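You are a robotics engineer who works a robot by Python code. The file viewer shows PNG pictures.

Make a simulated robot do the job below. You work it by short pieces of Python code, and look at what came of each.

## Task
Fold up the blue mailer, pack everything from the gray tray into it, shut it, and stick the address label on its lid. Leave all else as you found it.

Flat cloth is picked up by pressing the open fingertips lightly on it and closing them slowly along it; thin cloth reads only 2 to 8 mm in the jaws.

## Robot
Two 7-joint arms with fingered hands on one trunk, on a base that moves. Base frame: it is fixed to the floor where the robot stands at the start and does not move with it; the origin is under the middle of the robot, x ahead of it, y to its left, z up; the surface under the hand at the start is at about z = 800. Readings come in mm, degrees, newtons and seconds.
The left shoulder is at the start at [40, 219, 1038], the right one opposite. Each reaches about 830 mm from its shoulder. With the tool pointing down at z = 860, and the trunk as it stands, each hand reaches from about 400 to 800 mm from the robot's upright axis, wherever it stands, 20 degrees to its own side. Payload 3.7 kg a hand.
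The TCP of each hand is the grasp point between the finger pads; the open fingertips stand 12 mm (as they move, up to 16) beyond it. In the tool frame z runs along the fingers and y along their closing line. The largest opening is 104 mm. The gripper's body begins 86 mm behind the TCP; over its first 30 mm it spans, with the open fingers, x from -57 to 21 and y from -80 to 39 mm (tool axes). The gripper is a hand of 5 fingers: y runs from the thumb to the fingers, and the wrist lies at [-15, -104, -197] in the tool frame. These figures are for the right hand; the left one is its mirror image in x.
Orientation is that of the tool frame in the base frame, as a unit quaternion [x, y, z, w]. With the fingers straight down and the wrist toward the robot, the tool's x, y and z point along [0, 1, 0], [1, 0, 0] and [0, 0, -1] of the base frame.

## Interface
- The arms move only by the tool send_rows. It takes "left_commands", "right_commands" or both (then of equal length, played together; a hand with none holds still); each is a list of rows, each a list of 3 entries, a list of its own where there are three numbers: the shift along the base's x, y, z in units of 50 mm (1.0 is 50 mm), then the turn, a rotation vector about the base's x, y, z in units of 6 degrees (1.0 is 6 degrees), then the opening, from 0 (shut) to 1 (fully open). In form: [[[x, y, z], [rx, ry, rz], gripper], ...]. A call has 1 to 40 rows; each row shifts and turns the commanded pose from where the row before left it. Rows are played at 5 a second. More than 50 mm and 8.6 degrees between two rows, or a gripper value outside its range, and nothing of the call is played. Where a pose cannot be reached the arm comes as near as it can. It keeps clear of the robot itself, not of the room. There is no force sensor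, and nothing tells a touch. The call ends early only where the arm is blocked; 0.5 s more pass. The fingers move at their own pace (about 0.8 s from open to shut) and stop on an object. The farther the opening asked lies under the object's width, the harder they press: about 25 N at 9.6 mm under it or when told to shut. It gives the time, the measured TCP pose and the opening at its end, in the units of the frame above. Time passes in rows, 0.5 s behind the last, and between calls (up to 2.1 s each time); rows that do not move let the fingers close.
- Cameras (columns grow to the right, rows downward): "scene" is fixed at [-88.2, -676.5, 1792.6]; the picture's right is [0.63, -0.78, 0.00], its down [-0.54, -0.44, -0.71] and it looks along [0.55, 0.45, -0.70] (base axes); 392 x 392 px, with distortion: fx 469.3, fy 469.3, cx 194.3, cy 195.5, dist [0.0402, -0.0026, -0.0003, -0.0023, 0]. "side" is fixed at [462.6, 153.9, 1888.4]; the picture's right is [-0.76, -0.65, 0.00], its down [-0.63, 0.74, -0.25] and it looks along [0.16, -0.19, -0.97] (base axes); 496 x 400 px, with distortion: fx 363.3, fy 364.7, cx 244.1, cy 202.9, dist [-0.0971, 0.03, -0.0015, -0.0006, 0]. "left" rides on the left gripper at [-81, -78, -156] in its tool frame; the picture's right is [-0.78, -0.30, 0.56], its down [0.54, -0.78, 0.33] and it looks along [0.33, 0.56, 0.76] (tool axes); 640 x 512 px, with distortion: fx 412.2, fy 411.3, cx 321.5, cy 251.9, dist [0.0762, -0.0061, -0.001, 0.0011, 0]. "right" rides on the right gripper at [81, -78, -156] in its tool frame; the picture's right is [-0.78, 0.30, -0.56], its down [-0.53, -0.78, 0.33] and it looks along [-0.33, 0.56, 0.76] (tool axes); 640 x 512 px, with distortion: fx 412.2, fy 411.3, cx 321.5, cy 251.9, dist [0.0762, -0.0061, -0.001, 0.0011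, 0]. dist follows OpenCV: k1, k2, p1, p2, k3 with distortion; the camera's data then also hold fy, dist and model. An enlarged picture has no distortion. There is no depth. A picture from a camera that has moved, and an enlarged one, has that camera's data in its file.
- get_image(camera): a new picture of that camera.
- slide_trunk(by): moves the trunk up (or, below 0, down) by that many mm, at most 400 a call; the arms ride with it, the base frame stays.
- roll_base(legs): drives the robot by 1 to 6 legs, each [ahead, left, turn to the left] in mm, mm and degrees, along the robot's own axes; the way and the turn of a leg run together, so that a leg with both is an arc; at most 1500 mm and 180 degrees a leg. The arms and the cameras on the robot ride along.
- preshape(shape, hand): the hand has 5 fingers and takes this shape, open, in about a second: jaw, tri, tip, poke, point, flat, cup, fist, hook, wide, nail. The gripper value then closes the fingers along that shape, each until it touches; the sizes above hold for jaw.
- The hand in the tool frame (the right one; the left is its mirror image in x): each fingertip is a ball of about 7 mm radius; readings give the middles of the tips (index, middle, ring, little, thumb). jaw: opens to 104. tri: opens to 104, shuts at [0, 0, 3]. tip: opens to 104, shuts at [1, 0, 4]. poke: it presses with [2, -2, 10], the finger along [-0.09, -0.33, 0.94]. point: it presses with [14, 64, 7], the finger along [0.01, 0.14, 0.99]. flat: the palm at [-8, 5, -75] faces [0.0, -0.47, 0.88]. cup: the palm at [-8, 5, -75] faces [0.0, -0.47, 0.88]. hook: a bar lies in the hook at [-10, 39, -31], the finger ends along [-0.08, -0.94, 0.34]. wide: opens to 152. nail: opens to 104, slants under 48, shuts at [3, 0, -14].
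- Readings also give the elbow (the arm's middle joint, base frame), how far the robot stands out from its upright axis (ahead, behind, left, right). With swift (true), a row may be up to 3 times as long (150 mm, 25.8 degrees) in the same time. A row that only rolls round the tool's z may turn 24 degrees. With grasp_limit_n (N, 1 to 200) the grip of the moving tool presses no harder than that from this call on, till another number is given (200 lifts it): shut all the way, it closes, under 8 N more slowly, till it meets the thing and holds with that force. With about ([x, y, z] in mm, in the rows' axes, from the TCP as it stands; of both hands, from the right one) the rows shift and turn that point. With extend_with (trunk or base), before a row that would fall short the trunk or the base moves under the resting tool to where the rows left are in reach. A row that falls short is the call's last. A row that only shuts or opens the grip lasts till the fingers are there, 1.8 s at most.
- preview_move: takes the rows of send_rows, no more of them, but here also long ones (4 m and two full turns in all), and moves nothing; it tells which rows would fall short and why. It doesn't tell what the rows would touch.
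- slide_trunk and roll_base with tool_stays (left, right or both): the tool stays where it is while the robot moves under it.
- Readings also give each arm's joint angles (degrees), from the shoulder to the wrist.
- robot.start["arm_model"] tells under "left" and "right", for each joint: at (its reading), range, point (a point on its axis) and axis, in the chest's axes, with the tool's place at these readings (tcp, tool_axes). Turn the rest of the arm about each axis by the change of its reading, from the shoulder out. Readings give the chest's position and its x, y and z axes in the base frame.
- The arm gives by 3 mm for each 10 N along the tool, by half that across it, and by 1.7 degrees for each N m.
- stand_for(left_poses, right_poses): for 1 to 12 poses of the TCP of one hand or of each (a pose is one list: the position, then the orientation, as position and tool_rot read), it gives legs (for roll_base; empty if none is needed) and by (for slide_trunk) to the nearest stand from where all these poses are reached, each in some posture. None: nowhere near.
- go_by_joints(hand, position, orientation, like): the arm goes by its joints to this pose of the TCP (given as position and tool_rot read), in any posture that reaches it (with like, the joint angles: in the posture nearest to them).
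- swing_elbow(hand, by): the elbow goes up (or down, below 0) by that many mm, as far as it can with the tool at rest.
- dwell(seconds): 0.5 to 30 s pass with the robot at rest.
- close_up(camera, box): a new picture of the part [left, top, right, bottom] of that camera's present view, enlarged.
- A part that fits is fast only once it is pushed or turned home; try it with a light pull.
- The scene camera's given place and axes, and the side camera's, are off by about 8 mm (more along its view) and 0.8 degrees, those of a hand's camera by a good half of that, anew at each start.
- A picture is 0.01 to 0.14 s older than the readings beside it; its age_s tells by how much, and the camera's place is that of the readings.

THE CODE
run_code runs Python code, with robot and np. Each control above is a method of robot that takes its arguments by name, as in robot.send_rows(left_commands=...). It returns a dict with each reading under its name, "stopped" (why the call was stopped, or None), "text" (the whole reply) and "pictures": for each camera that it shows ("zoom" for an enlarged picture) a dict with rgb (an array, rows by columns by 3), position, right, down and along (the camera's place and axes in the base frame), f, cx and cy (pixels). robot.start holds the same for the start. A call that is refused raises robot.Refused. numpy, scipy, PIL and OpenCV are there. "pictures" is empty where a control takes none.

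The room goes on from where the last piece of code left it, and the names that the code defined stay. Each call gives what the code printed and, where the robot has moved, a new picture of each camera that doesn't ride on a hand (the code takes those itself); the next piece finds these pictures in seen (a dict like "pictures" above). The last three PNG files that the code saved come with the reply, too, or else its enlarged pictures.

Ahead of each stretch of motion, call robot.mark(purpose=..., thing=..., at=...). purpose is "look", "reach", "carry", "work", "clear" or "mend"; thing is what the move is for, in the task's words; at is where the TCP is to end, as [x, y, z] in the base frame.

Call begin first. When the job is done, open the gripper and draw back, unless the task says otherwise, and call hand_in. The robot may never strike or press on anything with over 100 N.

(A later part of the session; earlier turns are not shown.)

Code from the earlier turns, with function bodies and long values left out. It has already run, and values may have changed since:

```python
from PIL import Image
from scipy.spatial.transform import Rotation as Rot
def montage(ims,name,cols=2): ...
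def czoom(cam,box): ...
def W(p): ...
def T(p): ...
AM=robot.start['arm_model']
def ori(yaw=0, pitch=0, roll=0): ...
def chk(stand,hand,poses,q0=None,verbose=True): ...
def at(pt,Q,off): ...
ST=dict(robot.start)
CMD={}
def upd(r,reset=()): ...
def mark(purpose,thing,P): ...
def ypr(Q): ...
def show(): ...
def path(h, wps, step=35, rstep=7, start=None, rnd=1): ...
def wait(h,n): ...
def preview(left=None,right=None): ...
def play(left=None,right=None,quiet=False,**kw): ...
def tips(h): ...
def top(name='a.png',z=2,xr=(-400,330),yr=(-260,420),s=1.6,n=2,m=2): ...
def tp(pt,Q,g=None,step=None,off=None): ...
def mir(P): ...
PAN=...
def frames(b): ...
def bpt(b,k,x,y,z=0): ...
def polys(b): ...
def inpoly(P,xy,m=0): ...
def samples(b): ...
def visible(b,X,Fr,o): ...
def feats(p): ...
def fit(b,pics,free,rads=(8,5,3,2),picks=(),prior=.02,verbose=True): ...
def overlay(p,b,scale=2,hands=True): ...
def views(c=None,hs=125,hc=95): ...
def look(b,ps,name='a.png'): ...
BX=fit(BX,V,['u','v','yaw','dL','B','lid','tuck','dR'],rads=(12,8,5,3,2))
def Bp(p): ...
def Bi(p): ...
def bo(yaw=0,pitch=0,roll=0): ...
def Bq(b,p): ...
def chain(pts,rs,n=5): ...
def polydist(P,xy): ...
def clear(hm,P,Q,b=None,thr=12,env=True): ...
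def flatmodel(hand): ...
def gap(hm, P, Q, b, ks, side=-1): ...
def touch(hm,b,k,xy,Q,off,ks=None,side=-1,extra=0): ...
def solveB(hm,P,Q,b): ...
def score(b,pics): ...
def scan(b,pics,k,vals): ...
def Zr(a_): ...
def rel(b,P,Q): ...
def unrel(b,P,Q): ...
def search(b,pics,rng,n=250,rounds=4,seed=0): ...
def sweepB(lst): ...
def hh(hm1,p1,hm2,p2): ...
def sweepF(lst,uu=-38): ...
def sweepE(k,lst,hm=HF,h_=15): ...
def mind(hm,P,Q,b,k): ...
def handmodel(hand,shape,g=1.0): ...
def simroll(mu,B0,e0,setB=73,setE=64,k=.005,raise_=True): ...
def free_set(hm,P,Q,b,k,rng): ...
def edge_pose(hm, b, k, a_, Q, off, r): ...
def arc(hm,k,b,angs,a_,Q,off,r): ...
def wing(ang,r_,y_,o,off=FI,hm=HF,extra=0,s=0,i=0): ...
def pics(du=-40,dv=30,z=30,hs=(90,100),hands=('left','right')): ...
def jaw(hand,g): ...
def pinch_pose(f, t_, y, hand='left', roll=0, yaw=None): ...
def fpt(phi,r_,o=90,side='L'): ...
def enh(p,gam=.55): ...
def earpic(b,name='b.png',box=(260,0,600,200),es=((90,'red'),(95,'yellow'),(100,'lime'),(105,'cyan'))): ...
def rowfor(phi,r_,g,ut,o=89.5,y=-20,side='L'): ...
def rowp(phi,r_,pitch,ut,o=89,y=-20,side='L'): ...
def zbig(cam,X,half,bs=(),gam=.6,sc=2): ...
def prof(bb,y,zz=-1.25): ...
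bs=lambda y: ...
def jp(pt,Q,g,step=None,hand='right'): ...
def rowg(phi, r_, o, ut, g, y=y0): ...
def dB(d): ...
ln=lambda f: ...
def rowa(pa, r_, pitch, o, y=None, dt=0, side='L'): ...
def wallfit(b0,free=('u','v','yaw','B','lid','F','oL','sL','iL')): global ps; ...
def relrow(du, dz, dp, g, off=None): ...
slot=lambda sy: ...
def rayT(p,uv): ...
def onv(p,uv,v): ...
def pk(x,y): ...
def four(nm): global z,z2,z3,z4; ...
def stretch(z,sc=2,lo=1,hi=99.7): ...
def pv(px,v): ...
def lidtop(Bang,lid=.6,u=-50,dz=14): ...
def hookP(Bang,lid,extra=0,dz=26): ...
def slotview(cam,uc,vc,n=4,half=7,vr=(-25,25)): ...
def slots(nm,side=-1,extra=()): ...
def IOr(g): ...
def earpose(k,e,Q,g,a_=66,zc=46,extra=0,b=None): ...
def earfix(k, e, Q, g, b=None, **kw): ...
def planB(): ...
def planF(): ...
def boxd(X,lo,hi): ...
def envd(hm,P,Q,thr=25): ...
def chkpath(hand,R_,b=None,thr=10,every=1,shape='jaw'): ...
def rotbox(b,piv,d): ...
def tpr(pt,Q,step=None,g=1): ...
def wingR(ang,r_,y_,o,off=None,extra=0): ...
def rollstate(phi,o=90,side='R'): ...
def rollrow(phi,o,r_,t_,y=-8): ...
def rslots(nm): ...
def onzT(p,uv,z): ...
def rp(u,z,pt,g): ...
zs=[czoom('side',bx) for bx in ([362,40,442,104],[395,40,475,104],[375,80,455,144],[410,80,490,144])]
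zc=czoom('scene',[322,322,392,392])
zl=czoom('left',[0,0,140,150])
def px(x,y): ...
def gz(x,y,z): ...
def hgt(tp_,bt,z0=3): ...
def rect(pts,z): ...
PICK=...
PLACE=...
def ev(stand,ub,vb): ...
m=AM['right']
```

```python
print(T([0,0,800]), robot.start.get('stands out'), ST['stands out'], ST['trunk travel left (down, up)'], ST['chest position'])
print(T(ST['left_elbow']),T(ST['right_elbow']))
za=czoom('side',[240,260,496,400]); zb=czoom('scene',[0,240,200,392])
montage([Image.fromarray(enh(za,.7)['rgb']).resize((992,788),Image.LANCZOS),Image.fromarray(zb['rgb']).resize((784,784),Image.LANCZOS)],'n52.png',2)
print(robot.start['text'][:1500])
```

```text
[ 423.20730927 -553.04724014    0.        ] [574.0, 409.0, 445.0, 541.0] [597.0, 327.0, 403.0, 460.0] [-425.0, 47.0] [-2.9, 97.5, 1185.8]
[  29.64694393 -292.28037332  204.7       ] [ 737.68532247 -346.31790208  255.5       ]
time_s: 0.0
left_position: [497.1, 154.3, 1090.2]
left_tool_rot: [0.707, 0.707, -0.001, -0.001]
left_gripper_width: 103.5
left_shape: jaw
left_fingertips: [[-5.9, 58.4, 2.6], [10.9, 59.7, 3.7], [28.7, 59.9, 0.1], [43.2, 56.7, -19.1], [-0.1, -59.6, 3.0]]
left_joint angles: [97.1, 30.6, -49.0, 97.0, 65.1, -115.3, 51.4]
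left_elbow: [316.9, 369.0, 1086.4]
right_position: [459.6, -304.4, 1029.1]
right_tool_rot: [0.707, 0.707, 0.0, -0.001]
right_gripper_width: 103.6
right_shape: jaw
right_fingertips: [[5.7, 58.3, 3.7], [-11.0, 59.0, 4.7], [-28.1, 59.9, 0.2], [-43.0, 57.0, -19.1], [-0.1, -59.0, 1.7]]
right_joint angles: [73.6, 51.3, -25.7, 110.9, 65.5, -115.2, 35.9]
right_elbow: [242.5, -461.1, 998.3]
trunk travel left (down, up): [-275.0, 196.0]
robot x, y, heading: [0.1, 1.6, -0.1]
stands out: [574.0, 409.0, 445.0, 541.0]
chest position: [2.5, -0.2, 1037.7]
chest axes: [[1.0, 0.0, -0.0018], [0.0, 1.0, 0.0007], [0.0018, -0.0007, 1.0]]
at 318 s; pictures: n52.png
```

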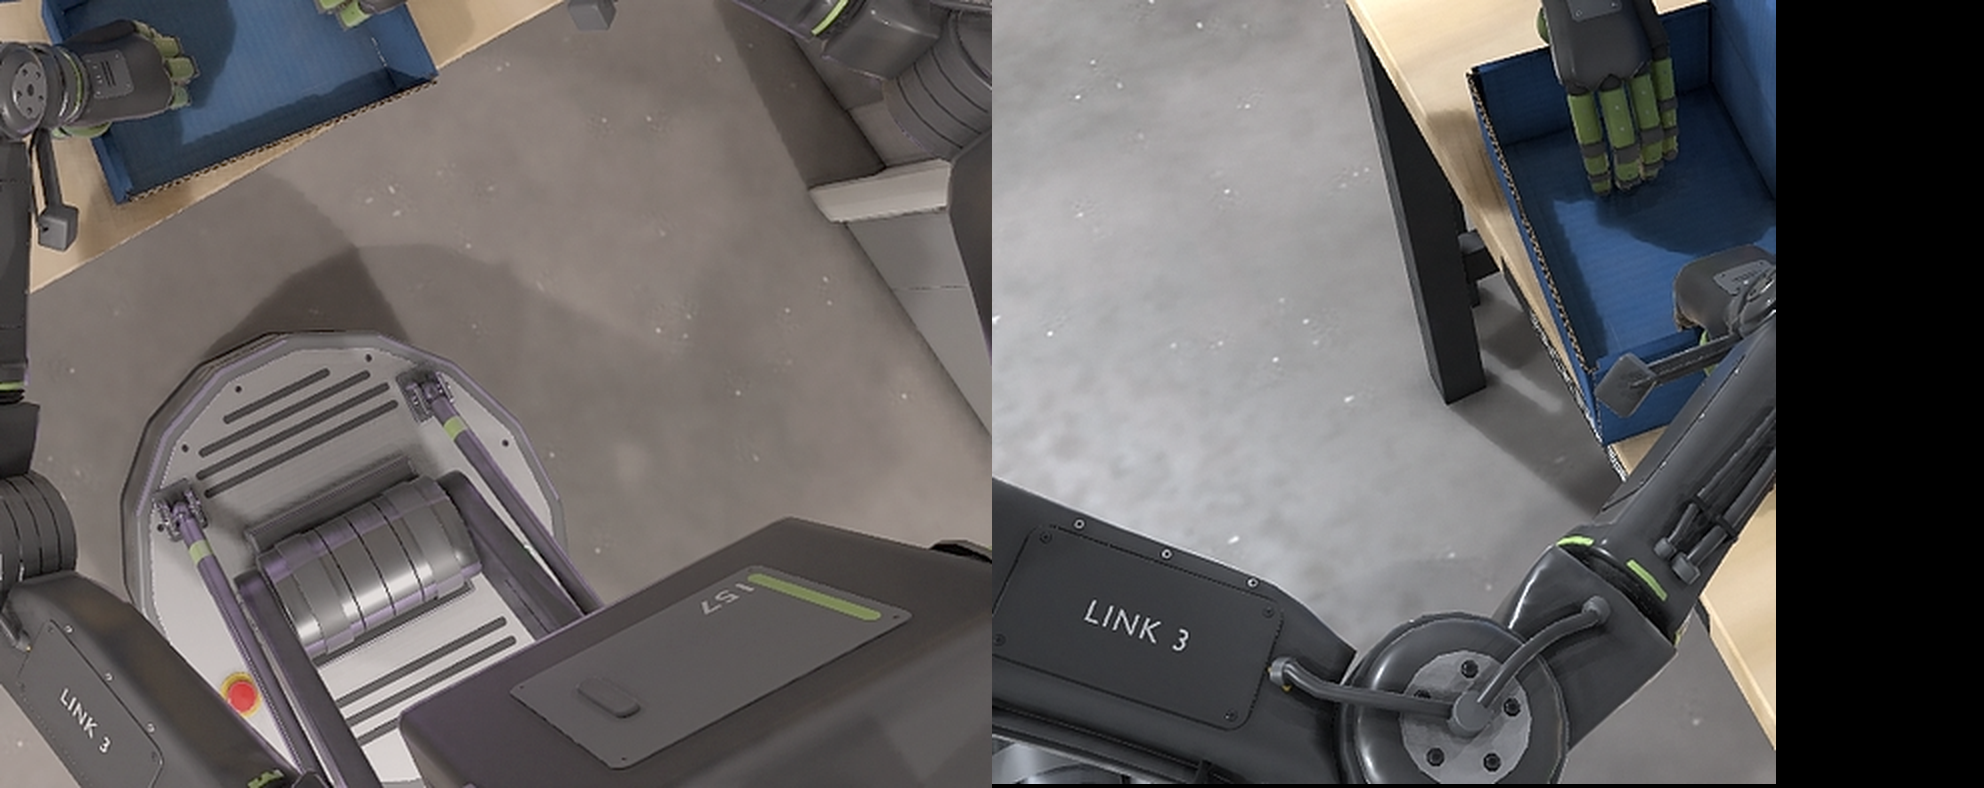

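```python
PL,QL=CMD['left']; PR,QR=CMD['right']; print(Bi(PL),Bi(PR),ypr(QL))
BXn={**BX,'u':440,'v':-48,'yaw':0}
def inbox(b,p): return Rot.from_euler('z',b['yaw'],degrees=True).apply(np.array(p,float))+[b['u'],b['v'],0]
vl=Bi(PL)[1]; vr=Bi(PR)[1]
L_=[(Bp([Bi(PL)[0],vl,15]),QL,.8),(Bp([-116,vl,20]),bo(-91,-1,0),.55),(Bp([-125,vl,20]),bo(-90,0,0),.3),(Bp([-129,vl,19]),bo(-90,0,0),.1),(Bp([-129,vl,19]),bo(-90,0,0),.04)]
R_=wait('right',2)+[(Bp([129.5,vr,17]),QR,.16),(Bp([129.5,vr,19]),QR,.1),(Bp([129.5,vr,19]),QR,.04)]
for f in (.08,.3,.55,.8,.95,1):
    b_={k:BX[k]+(BXn[k]-BX[k])*f for k in ('u','v','yaw')}; dz=2*np.sin(np.pi*f)
    L_.append((inbox(b_,[-129,vl,19+dz]),ori(b_['yaw']-90,0,0),.04)); R_.append((inbox(b_,[129.5,vr,19+dz]),ori(b_['yaw']+90,0,0),.04))
r=preview(left=L_,right=R_)
if 'every row' in r['text']:
    mark('carry','blue mailer',R_[-1][0])
    play(left=L_,right=R_)
    BX.update(BXn)
    ps=pics(du=0,dv=10,z=100,hs=(85,120))
    b=search(BX,ps,{'u':3,'v':4,'yaw':2,'B':2,'F':2},n=150,rounds=3)
    b=fit(b,ps,['u','v','yaw','B','lid','F','oR','oL','dR','dL','tuck'],rads=(4,3,2),prior=.05)
    montage([overlay(enh(p,.7),b,2) for p in ps[:2]]+[overlay(enh(p,.7),b,1) for p in ps[2:]],'n53.png',2)
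```

```text
[-106.01052962  -15.79593463    6.        ] [130.  -7.  15.] [-101.2   -2.     0. ]
preview 11 every row is in reach
left fingertips at the last pose, as now bent (base frame): [[473.0, -116.0, 815.0], [489.0, -122.0, 815.0], [504.0, -128.0, 819.0], [518.0, -135.0, 834.0], [513.0, -26.0, 816.0]]
right fingertips at the last pose, as now bent (base frame): [[411.0, -300.0, 816.0], [427.0, -305.0, 816.0], [442.0, -310.0, 819.0], [458.0, -312.0, 831.0], [404.0, -334.0, 817.0]]
left P [312.3 -64.9  19.4] ypr [-90.    0.2  -0.2] w 5.6 jaw dev [ 1.3 -1.1  0.4] 0.3deg q [48, 20, -45, 71, 74, -76, -55]
right P [568.7 -54.8  18.3] ypr [90.4  0.1  0.1] w 10.2 jaw dev [-0.8  0.2 -0.7] 0.4deg q [63, 30, -67, 50, 104, -76, -85]
stand [ 333.9 -591.9   -4.6  147.5] t 321.6
score 0.45
{'u': 436.6, 'v': -46.3, 'yaw': -0.2, 'B': 87.7, 'lid': -0.7, 'F': 87.6, 'oR': 89.6, 'oL': 90.4, 'dR': 1.7, 'dL': 9.4, 'tuck': -0.3} med res 0.41
at 322 s; pictures: scene, side, n53.png
```

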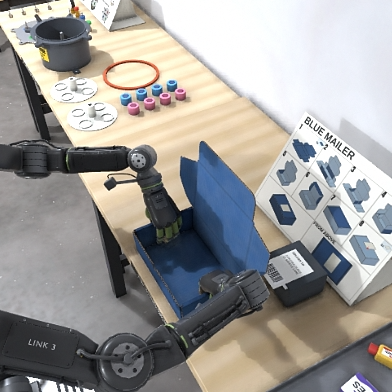

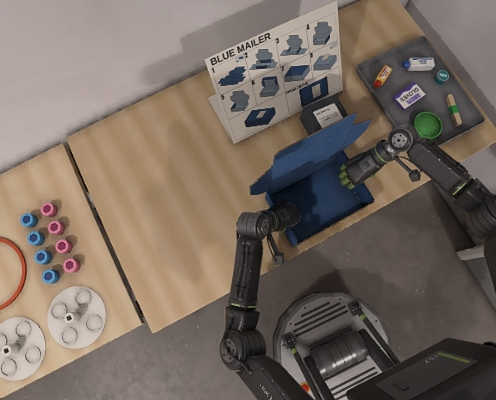

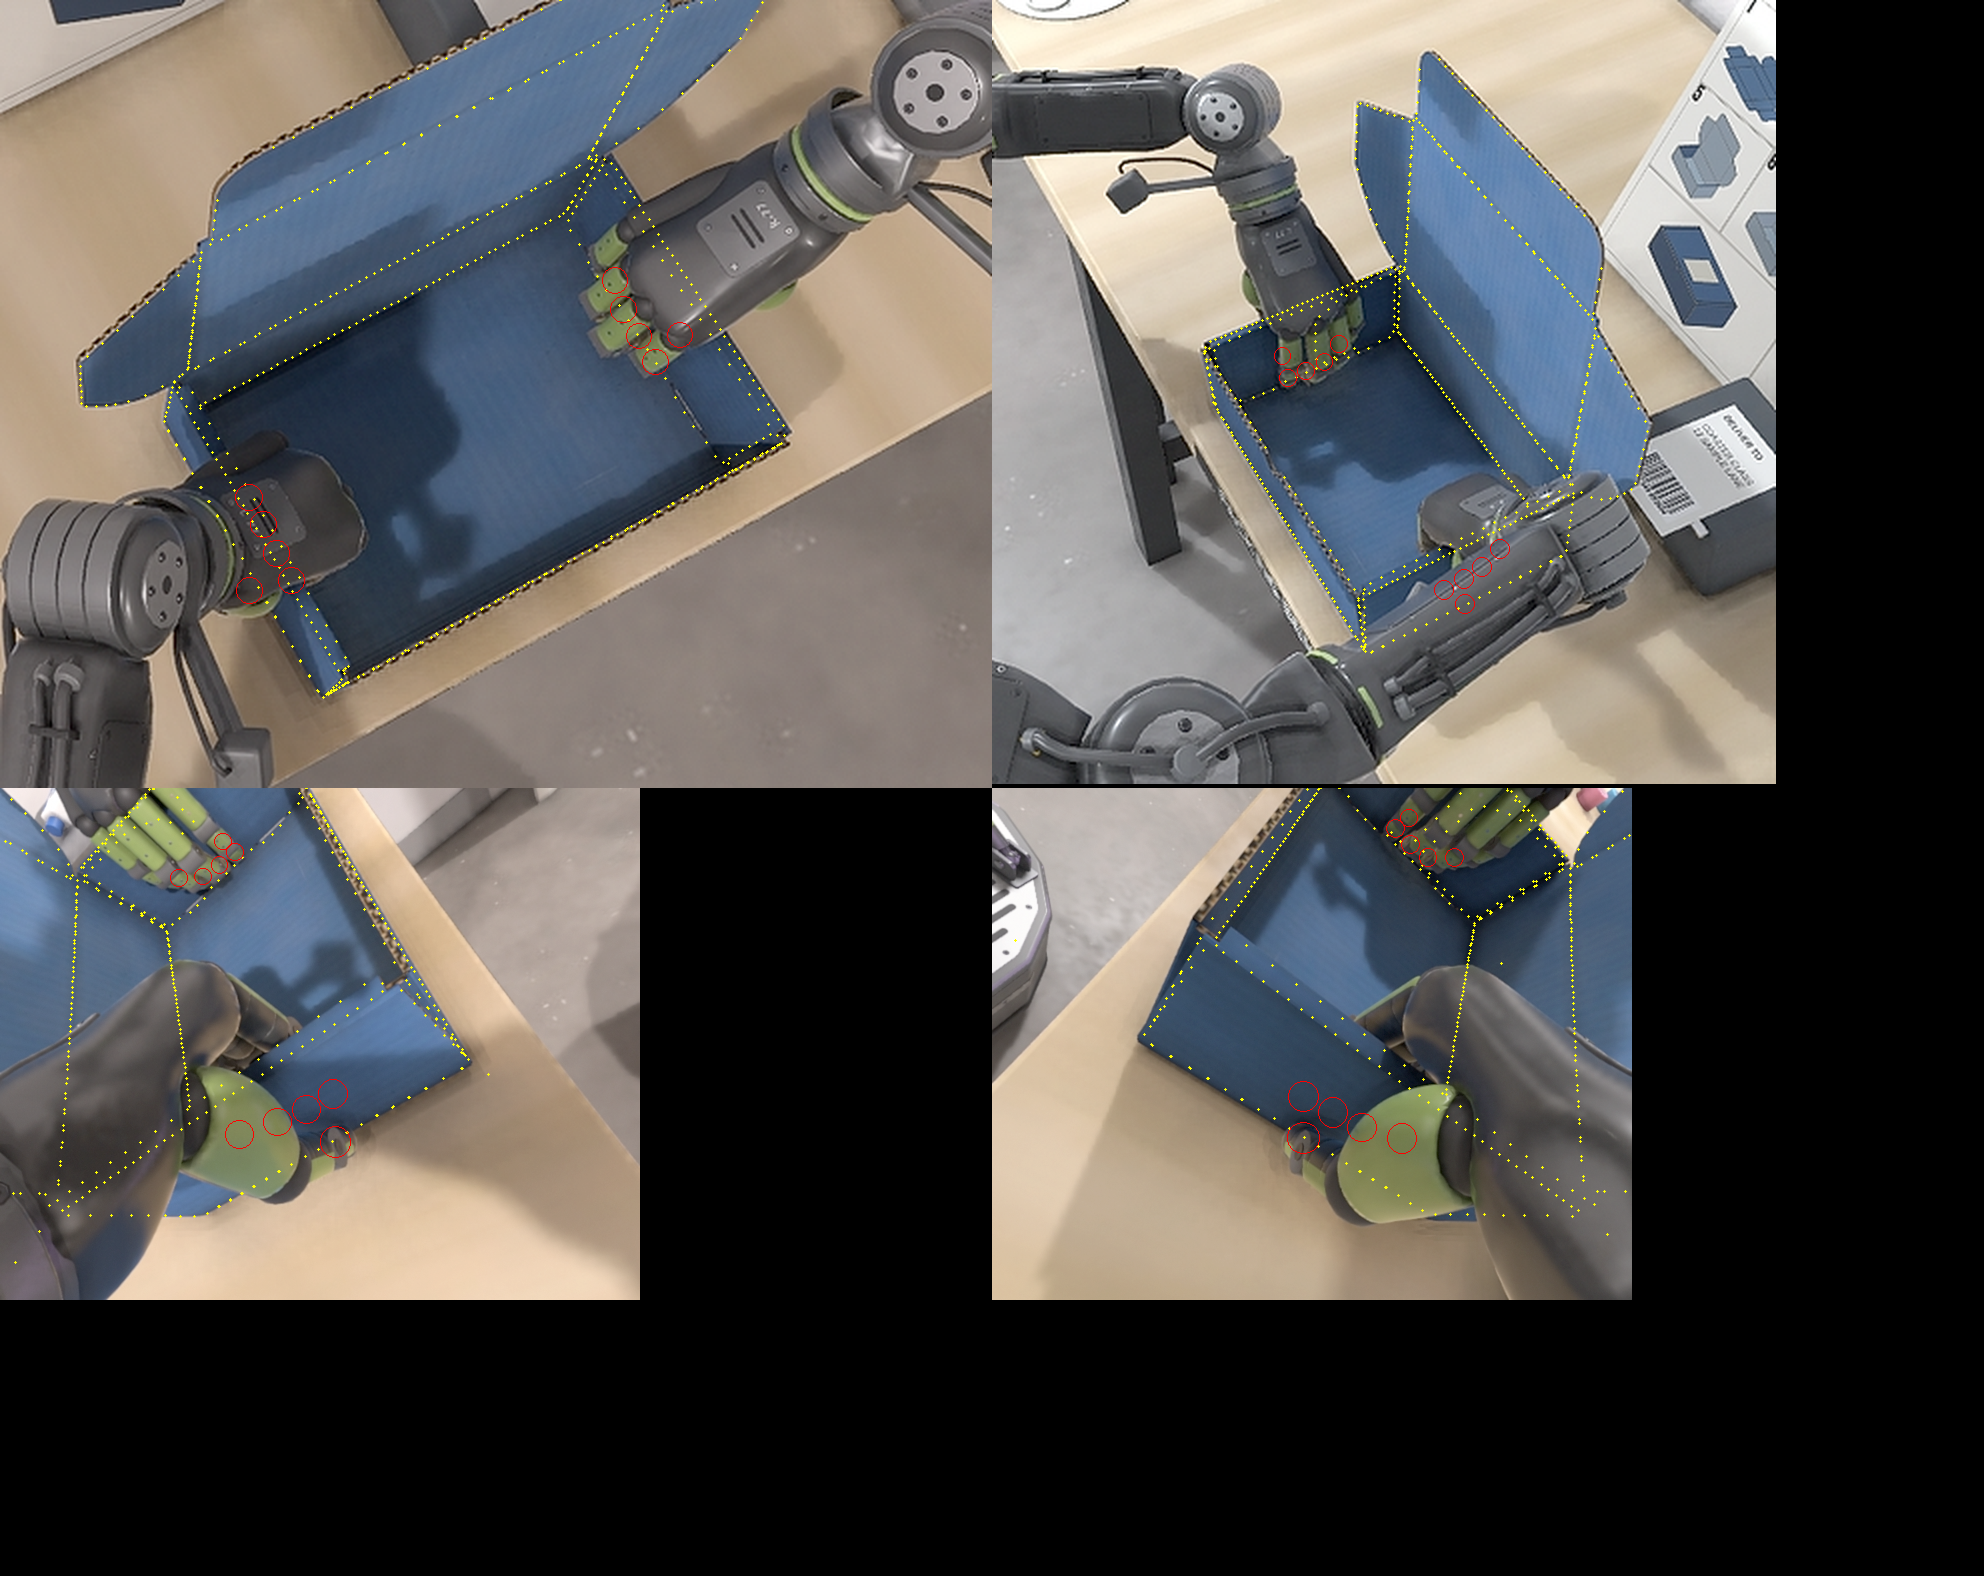

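```python
BX.update({k:b[k] for k in ('u','v','yaw','B','lid','F','dR','dL')})
PR,QR=CMD['right']; g=.28; uw=569.0
def tipat(u,z,g=g): return at([u,PR[1]+11,z],QR,[-11,7+52*g,4])[0]
w=[(PR+[-.5,0,2],QR,.2,10),(np.array([uw,PR[1],60]),QR,g,30),(np.array([uw+2,PR[1],100]),QR,g,30),(tipat(uw-1,99),QR,g,20),(tipat(uw-1.5,90),QR,g,10),(tipat(uw-1.5,77),QR,g,7)]
R_=path('right',w); chkpath('right',R_,thr=5)
mark('work','right side wall tabs',R_[-1][0])
play(right=R_); upd(robot.dwell(seconds=1.5)); show()
print([Bi(t).round(1) for t in tips('right')])
rslots('n54.png')
```

```text
[132.  -8.  21.] [90.  0.  0.] 0.2 ['index/iR- 1', 'middle/iR- 1', 'ring/iR- 3', 'little/iR- 4'] []
[132.  -8.  40.] [90.  0.  0.] 0.24 ['index/iR- 4', 'middle/iR- 4', 'ring/iR- 5'] []
[133.  -8.  60.] [90.  0.  0.] 0.28 [] []
[133.  -8.  80.] [90.  0.  0.] 0.28 [] []
[139.  -8.  96.] [90.  0.  0.] 0.28 [] []
[153.  -8. 103.] [90.  0.  0.] 0.28 [] []
[153.  -8.  94.] [90.  0.  0.] 0.28 ['index/oR+ 2', 'middle/oR+ 2', 'index/sR- 2', 'middle/sR- 2', 'index/iR+ 3', 'middle/iR+ 3'] []
[153.  -8.  88.] [90.  0.  0.] 0.28 ['index/oR+ -5', 'middle/oR+ -5', 'ring/oR+ -0', 'index/sR- -5', 'middle/sR- -5', 'ring/sR- -1', 'index/iR+ -2', 'middle/iR+ -2', 'ring/iR+ -0'] []
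[153.  -8.  81.] [90.  0.  0.] 0.28 ['ring/eBR- 3', 'index/eFR- 1', 'index/oR+ -7', 'middle/oR+ -7', 'ring/oR+ -6', 'index/sR- -5', 'middle/sR- -6', 'ring/sR- -7', 'index/iR+ -5', 'middle/iR+ -6', 'ring/iR+ -4'] []
left P [310.9 -64.7  19.2] ypr [-90.    0.2  -0.2] w 5.5 jaw dev [-0.1 -0.9  0.2] 0.3deg q [48, 19, -45, 71, 74, -76, -55]
right P [588.1 -54.5  90.7] ypr [90.3  1.  -0.3] w 28.1 jaw dev [-0.9  0.5  9.7] 1.1deg q [69, 35, -66, 56, 106, -82, -81]
stand [ 334.  -592.    -4.7  149. ] t 323.9
left P [310.9 -64.8  19.7] ypr [-90.    0.   -0.2] w 3.1 jaw dev [-0.1 -1.   0.7] 0.2deg q [48, 19, -45, 71, 74, -76, -55]
right P [589.3 -54.1  92.5] ypr [90.2  1.  -0.6] w 27.3 jaw dev [ 0.2  0.9 11.5] 1.2deg q [69, 35, -66, 56, 106, -82, -81]
stand [ 334.  -592.    -4.6  149. ] t 325.4
[array([132. , -13.3,  89.5]), array([131.3,   2.5,  88.3]), array([129.7,  20.6,  92.3]), array([129.1,  34.6, 106. ]), array([174.8,  -6.8,  88.5])]
left -1.87; left -1.87; side -0.41; side -0.41;
at 325 s; pictures: scene, side, n54.png
```

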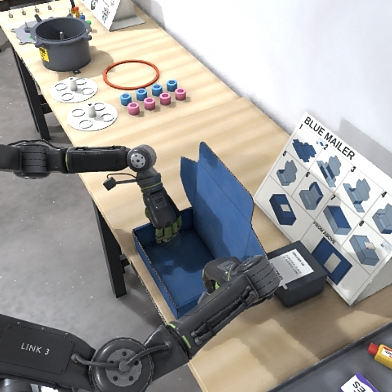

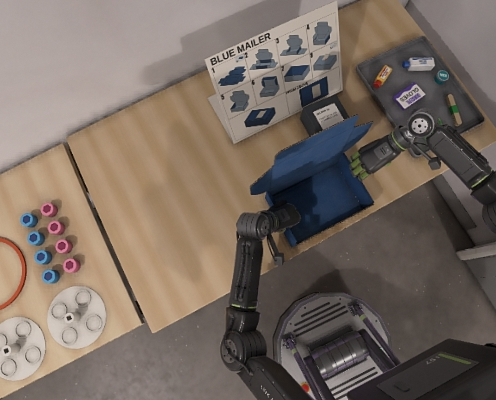

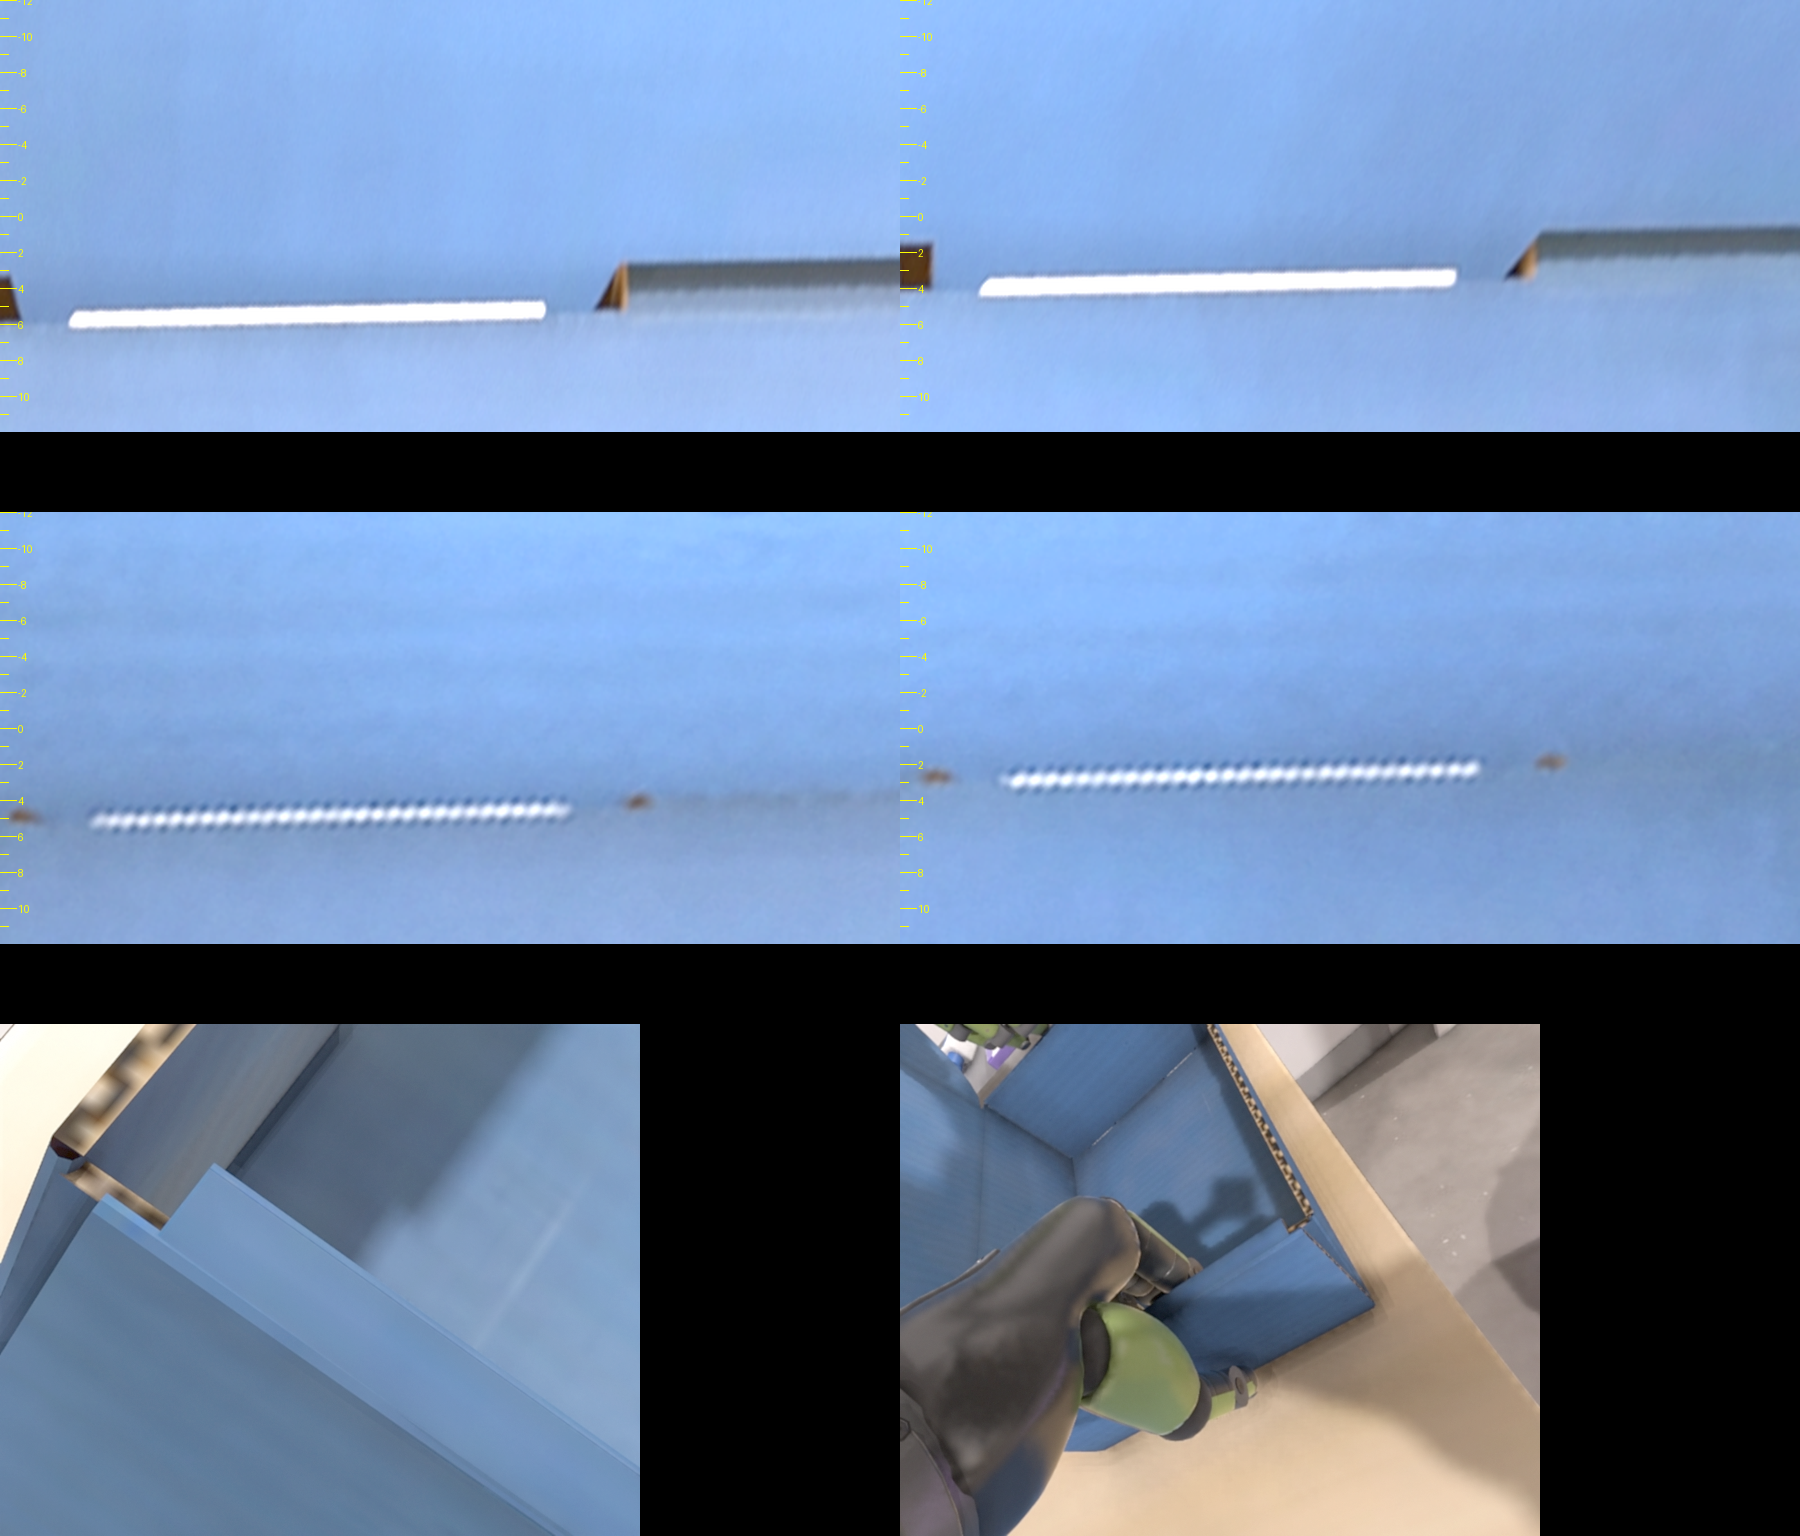

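```python
ps=pics(du=0,dv=10,z=100,hs=(85,120))
b=search(BX,ps,{'u':3,'v':4,'yaw':2},n=100,rounds=3)
b=fit(b,ps,['u','v','yaw','B','lid','F','oR'],rads=(4,3,2),prior=.05)
BX.update({k:b[k] for k in ('u','v','yaw')})
t0=tips('right')[0]
im,z=zbig('right',t0,60,sc=1); im2,z2=zbig('side',t0,10,sc=1); im3,z3=zbig('scene',t0,14,sc=1)
montage([im,im2,im3],'n55.png',2); print([Bi(t).round(1) for t in tips('right')])
```

```text
score 0.49
{'u': 434.9, 'v': -50.3, 'yaw': -1.5, 'B': 87.7, 'lid': -1.1, 'F': 87.6, 'oR': 89.7} med res 0.50
[array([133.9,  -6.2,  89.5]), array([132.8,   9.6,  88.3]), array([130.8,  27.6,  92.3]), array([129.9,  41.6, 106. ]), array([176.5,   1.2,  88.5])]
at 325 s; pictures: n55.png
```

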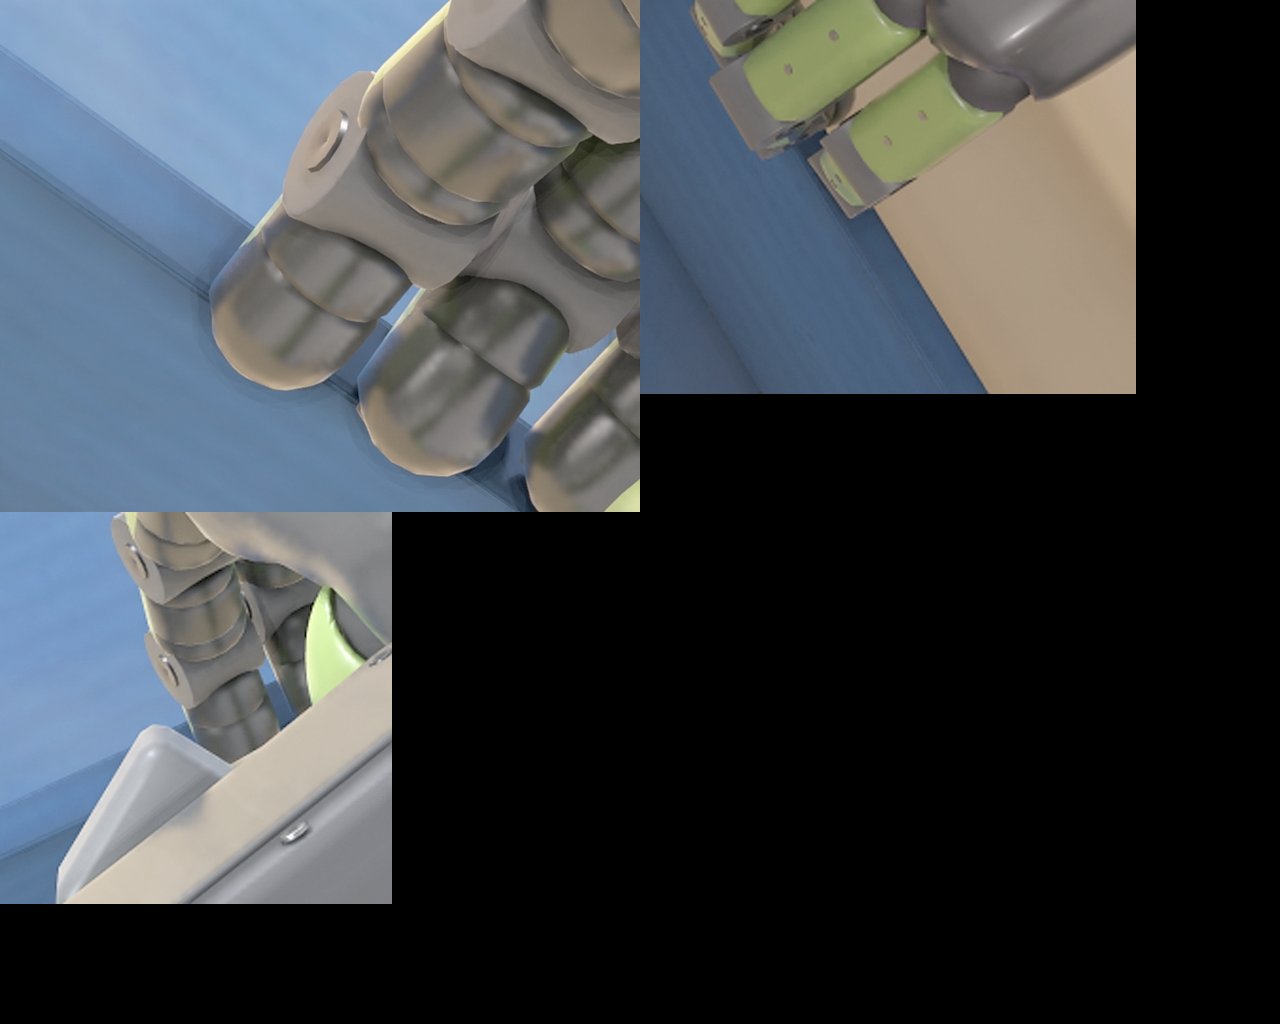

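```python
PR,QR=CMD['right']
R_=[(PR+[0,0,8],QR,g),(PR+[-1,0,15],QR,g),(PR+[-6,0,15],QR,g),(PR+[-6,0,10],QR,g),(PR+[-6,0,4],QR,g),(PR+[-6,0,-1],QR,g)]
mark('work','right side wall tabs',R_[-1][0])
play(right=R_+[R_[-1]]*4)
print([Bi(t).round(1) for t in tips('right')])
im,z=zbig('right',tips('right')[0],60,sc=1); im.save('n57.png')
rslots('n56.png')
```

```text
left P [310.8 -65.5  19.3] ypr [-89.9   0.2  -0.2] w 4.8 jaw dev [-0.2 -1.7  0.3] 0.3deg q [48, 19, -45, 70, 74, -75, -56]
right P [580.8 -53.9  91.1] ypr [90.5  1.1 -0.4] w 28.9 jaw dev [-2.2  1.1 11.1] 1.3deg q [69, 35, -67, 56, 107, -81, -80]
stand [ 334.  -592.    -4.6  150.5] t 327.9
[array([124.9,  -5.2,  86.8]), array([125.3,  11. ,  89.1]), array([122.2,  27.5,  90.8]), array([121.3,  41.6, 104.4]), array([168. ,   1.3,  87.1])]
left -1.87; left -1.87; side -0.41; side -0.41;
at 328 s; pictures: scene, side, n57.png, n56.png
```

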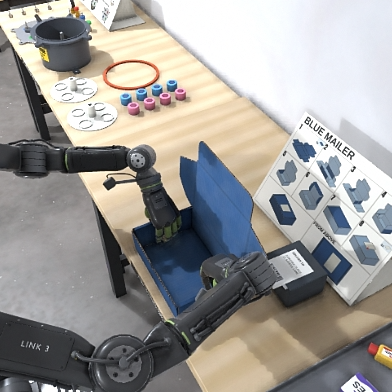

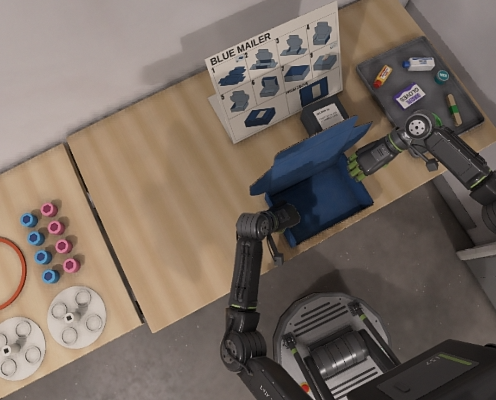

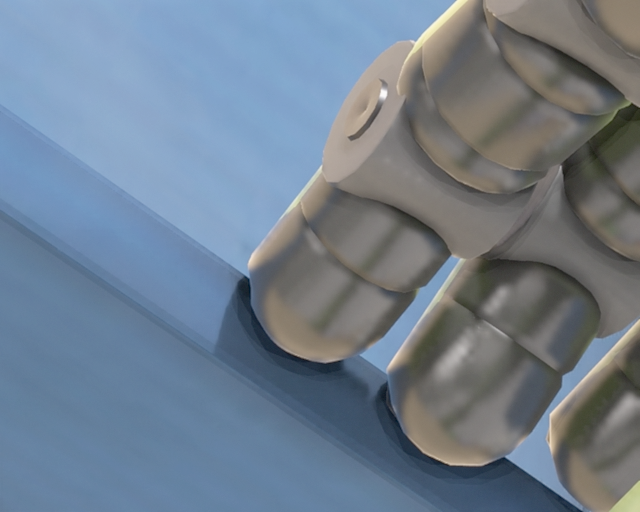

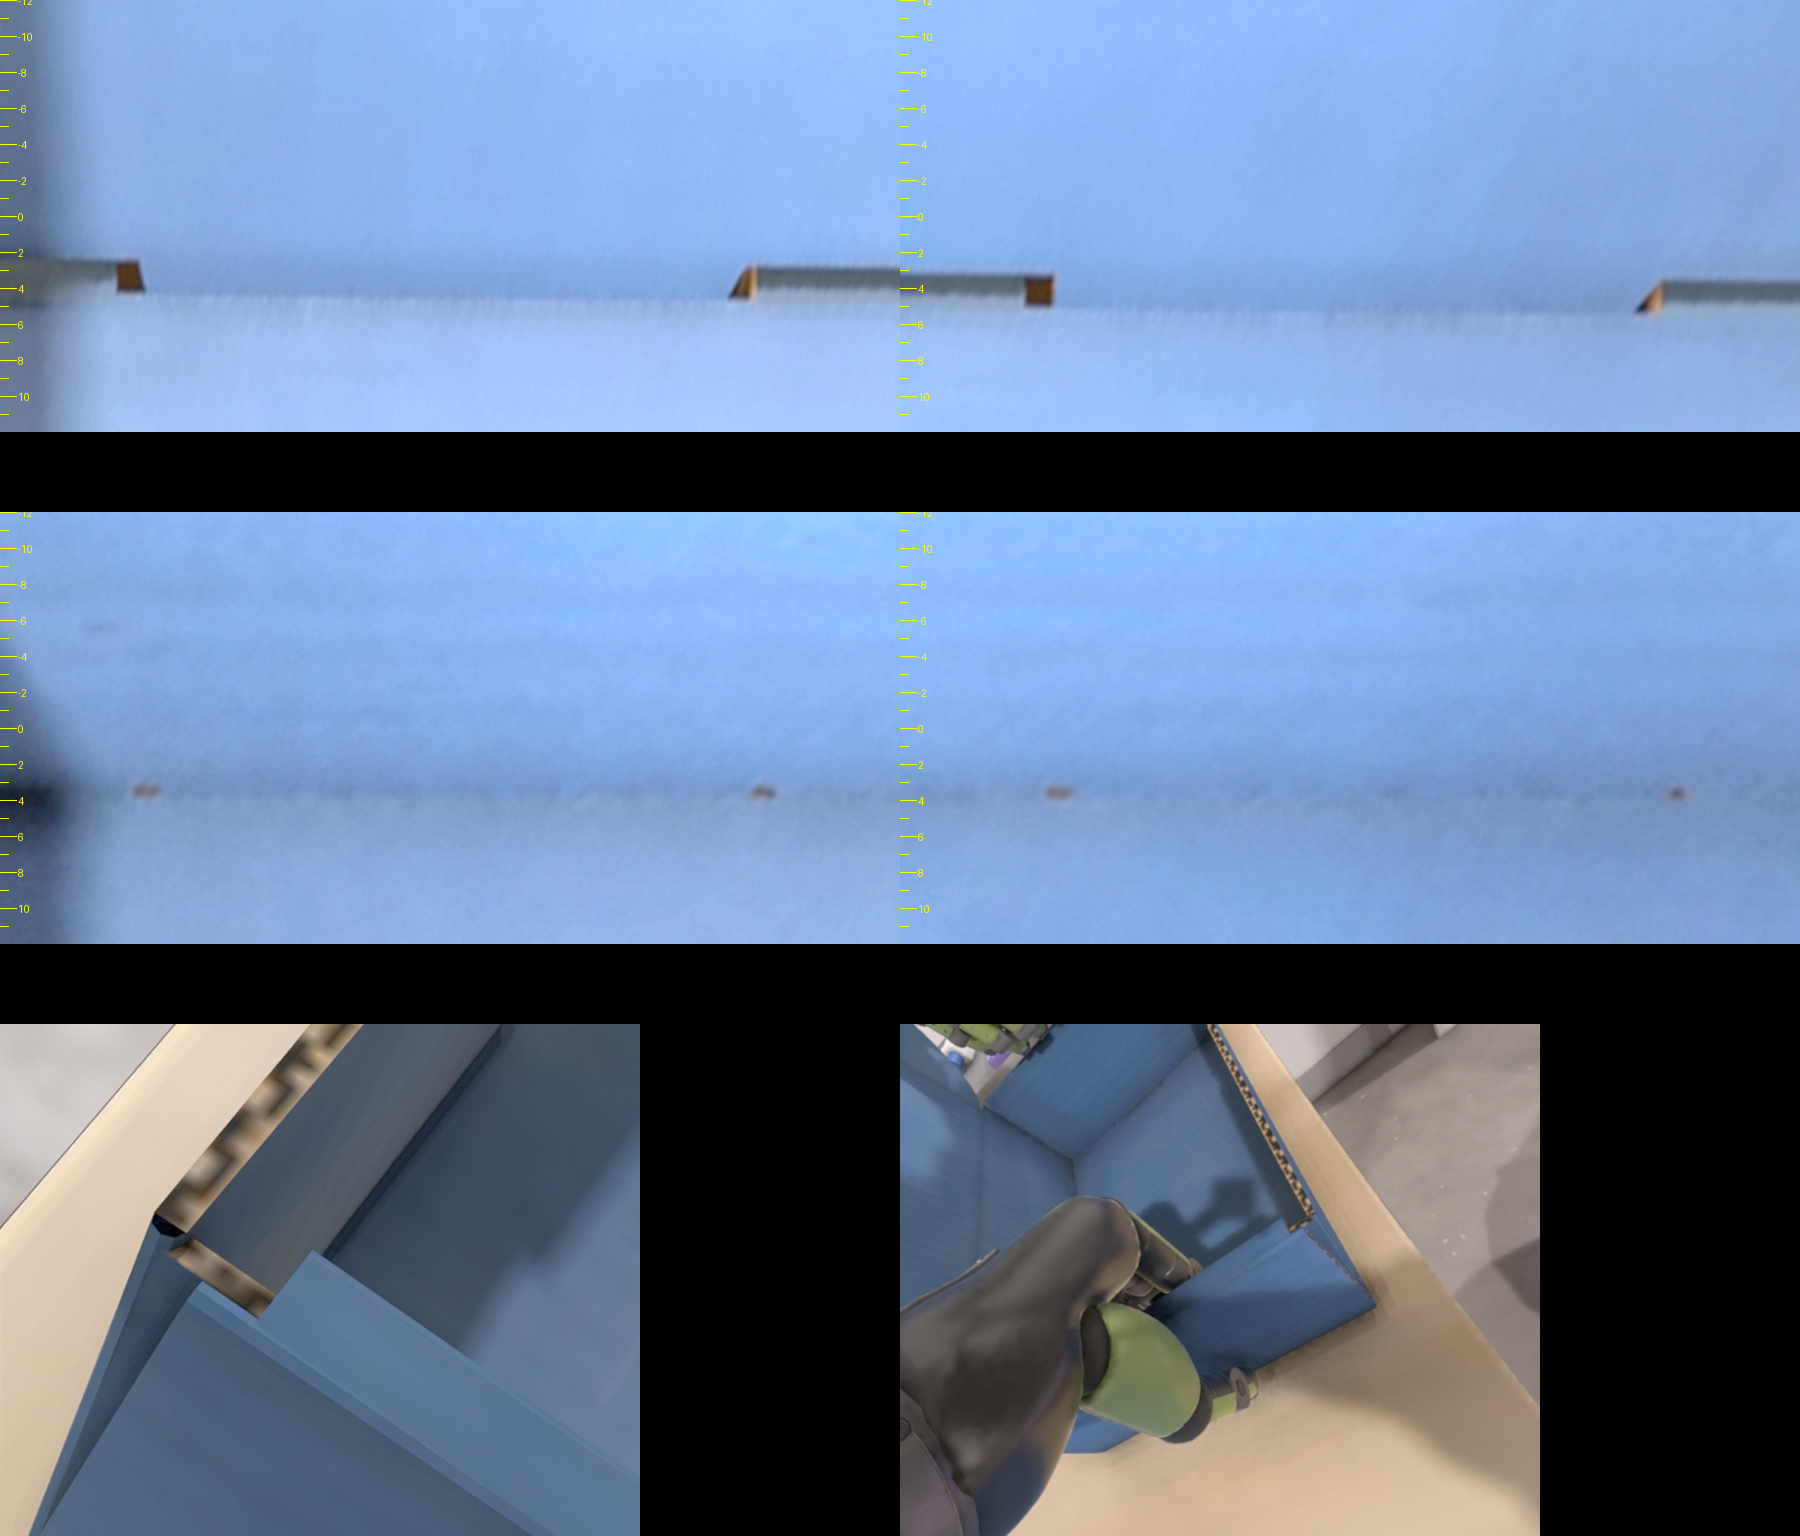

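```python
import inspect
show()
```

```text
left P [310.8 -65.5  19.3] ypr [-89.9   0.2  -0.2] w 4.8 jaw dev [-0.2 -1.7  0.3] 0.3deg q [48, 19, -45, 70, 74, -75, -56]
right P [580.8 -53.9  91.1] ypr [90.5  1.1 -0.4] w 28.9 jaw dev [-2.2  1.1 11.1] 1.3deg q [69, 35, -67, 56, 107, -81, -80]
stand [ 334.  -592.    -4.6  150.5] t 327.9
at 328 s; pictures: none, as the robot has not moved
```

```python
im=top('n58.png',z=15,xr=(230,1150),yr=(-230,340),s=1.9,n=3,m=3)
for k,v in PAN.items(): print(k,v[0] if not isinstance(v[0],np.ndarray) else v[0].tolist(),np.round(v[1],1).tolist(),v[2:] )
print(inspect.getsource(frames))
```

```text
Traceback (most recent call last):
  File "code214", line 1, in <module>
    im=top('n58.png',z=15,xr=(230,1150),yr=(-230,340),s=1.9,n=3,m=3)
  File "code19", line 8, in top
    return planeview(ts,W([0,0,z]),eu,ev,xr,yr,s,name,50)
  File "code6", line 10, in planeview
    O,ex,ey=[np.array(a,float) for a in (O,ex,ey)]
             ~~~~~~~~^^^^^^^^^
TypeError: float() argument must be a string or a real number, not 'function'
at 328 s; pictures: 1180_zoom.png, 1181_zoom.png, 1182_zoom.png
```

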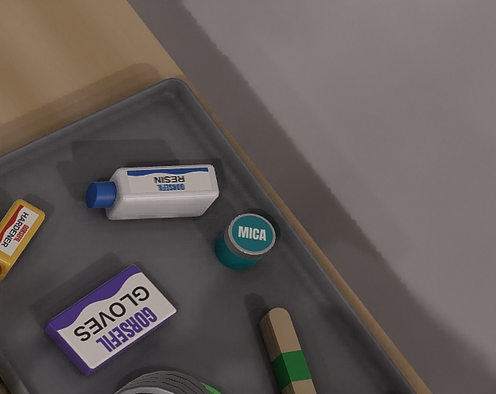

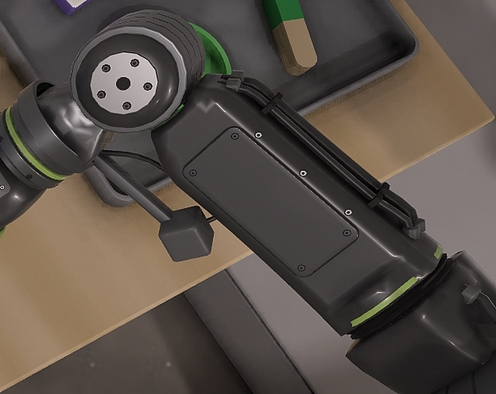

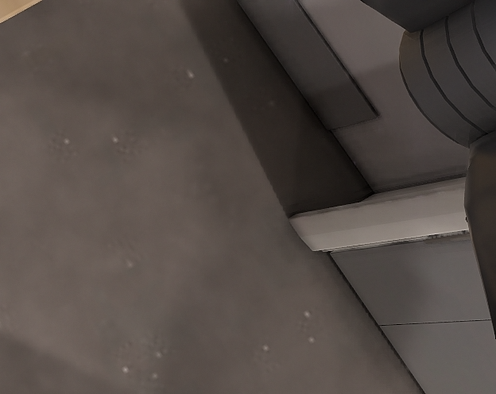

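```python
ev_fn=ev
eu=W([1,0,0])-W([0,0,0]); ev=W([0,1,0])-W([0,0,0]); print(eu,ev)
im=top('n58.png',z=15,xr=(230,1150),yr=(-230,340),s=1.9,n=3,m=3)
for k,v in PAN.items(): print(k,v[0],np.round(v[1],1).tolist(),v[2:] )
```

```text
[-0.36217103 -0.93211166  0.        ] [ 0.93211166 -0.36217103  0.        ]
floor None [[-132, -86], [132, -86], [132, 86], [-132, 86]] (None, None)
F floor [[-129.0, -86.0], [129.0, -86.0], [129.0, -164.0], [11.0, -164.0], [7.0, -156.0], [0.0, -153.5], [-7.0, -156.0], [-11.0, -164.0], [-129.0, -164.0]] ((0, -86), (-1, 0, 0))
B floor [[-129.0, 86.0], [129.0, 86.0], [129.0, 163.5], [-129.0, 163.5]] ((0, 86), (1, 0, 0))
lid B [[-121.5, 163.5], [121.5, 163.5], [121.5, 331.0], [-121.5, 331.0]] ((0, 163.5), (1, 0, 0))
tuck lid [[-116.5, 331.0], [116.5, 331.0], [116.5, 383.0], [115.0, 391.0], [111.0, 397.0], [104.0, 401.5], [96.0, 403.0], [-96.0, 403.0], [-104.0, 401.5], [-111.0, 397.0], [-115.0, 391.0], [-116.5, 383.0]] ((0, 331), (1, 0, 0))
eBR B [[129.0, 88.0], [207.0, 88.0], [210.5, 91.5], [210.5, 145.0], [186.0, 157.0], [129.0, 161.0]] ((129, 0), (0, -1, 0))
eFR F [[129.0, -88.0], [207.0, -88.0], [210.5, -91.5], [210.5, -145.0], [186.0, -157.0], [129.0, -161.0]] ((129, 0), (0, -1, 0))
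oR floor [[132.0, -86.5], [210.7, -86.5], [210.7, 86.5], [132.0, 86.5]] ((132, 0), (0, -1, 0))
sR oR [[210.7, -82.5], [217.0, -82.5], [217.0, 82.5], [210.7, 82.5]] ((210.7, 0), (0, -1, 0))
iR sR [[217.0, -82.5], [293.3, -79.6], [293.3, -61.0], [296.3, -59.0], [296.3, -31.0], [293.3, -29.0], [293.3, 29.0], [296.3, 31.0], [296.3, 59.0], [293.3, 61.0], [293.3, 79.6], [217.0, 82.5]] ((217, 0), (0, -1, 0))
dR lid [[121.5, 166.0], [132.0, 167.5], [144.0, 173.0], [155.0, 182.0], [166.0, 196.0], [178.0, 214.0], [190.0, 237.0], [190.0, 300.0], [121.5, 324.0]] ((121.5, 0), (0, -1, 0))
eBL B [[-129.0, 88.0], [-207.0, 88.0], [-210.5, 91.5], [-210.5, 145.0], [-186.0, 157.0], [-129.0, 161.0]] ((-129, 0), (0, 1, 0))
eFL F [[-129.0, -88.0], [-207.0, -88.0], [-210.5, -91.5], [-210.5, -145.0], [-186.0, -157.0], [-129.0, -161.0]] ((-129, 0), (0, 1, 0))
oL floor [[-132.0, -86.5], [-210.7, -86.5], [-210.7, 86.5], [-132.0, 86.5]] ((-132, 0), (0, 1, 0))
sL oL [[-210.7, -82.5], [-217.0, -82.5], [-217.0, 82.5], [-210.7, 82.5]] ((-210.7, 0), (0, 1, 0))
iL sL [[-217.0, -82.5], [-293.3, -79.6], [-293.3, -61.0], [-296.3, -59.0], [-296.3, -31.0], [-293.3, -29.0], [-293.3, 29.0], [-296.3, 31.0], [-296.3, 59.0], [-293.3, 61.0], [-293.3, 79.6], [-217.0, 82.5]] ((-217, 0), (0, 1, 0))
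dL lid [[-121.5, 166.0], [-132.0, 167.5], [-144.0, 173.0], [-155.0, 182.0], [-166.0, 196.0], [-178.0, 214.0], [-190.0, 237.0], [-190.0, 300.0], [-121.5, 324.0]] ((-121.5, 0), (0, 1, 0))
at 328 s; pictures: n58.png
```

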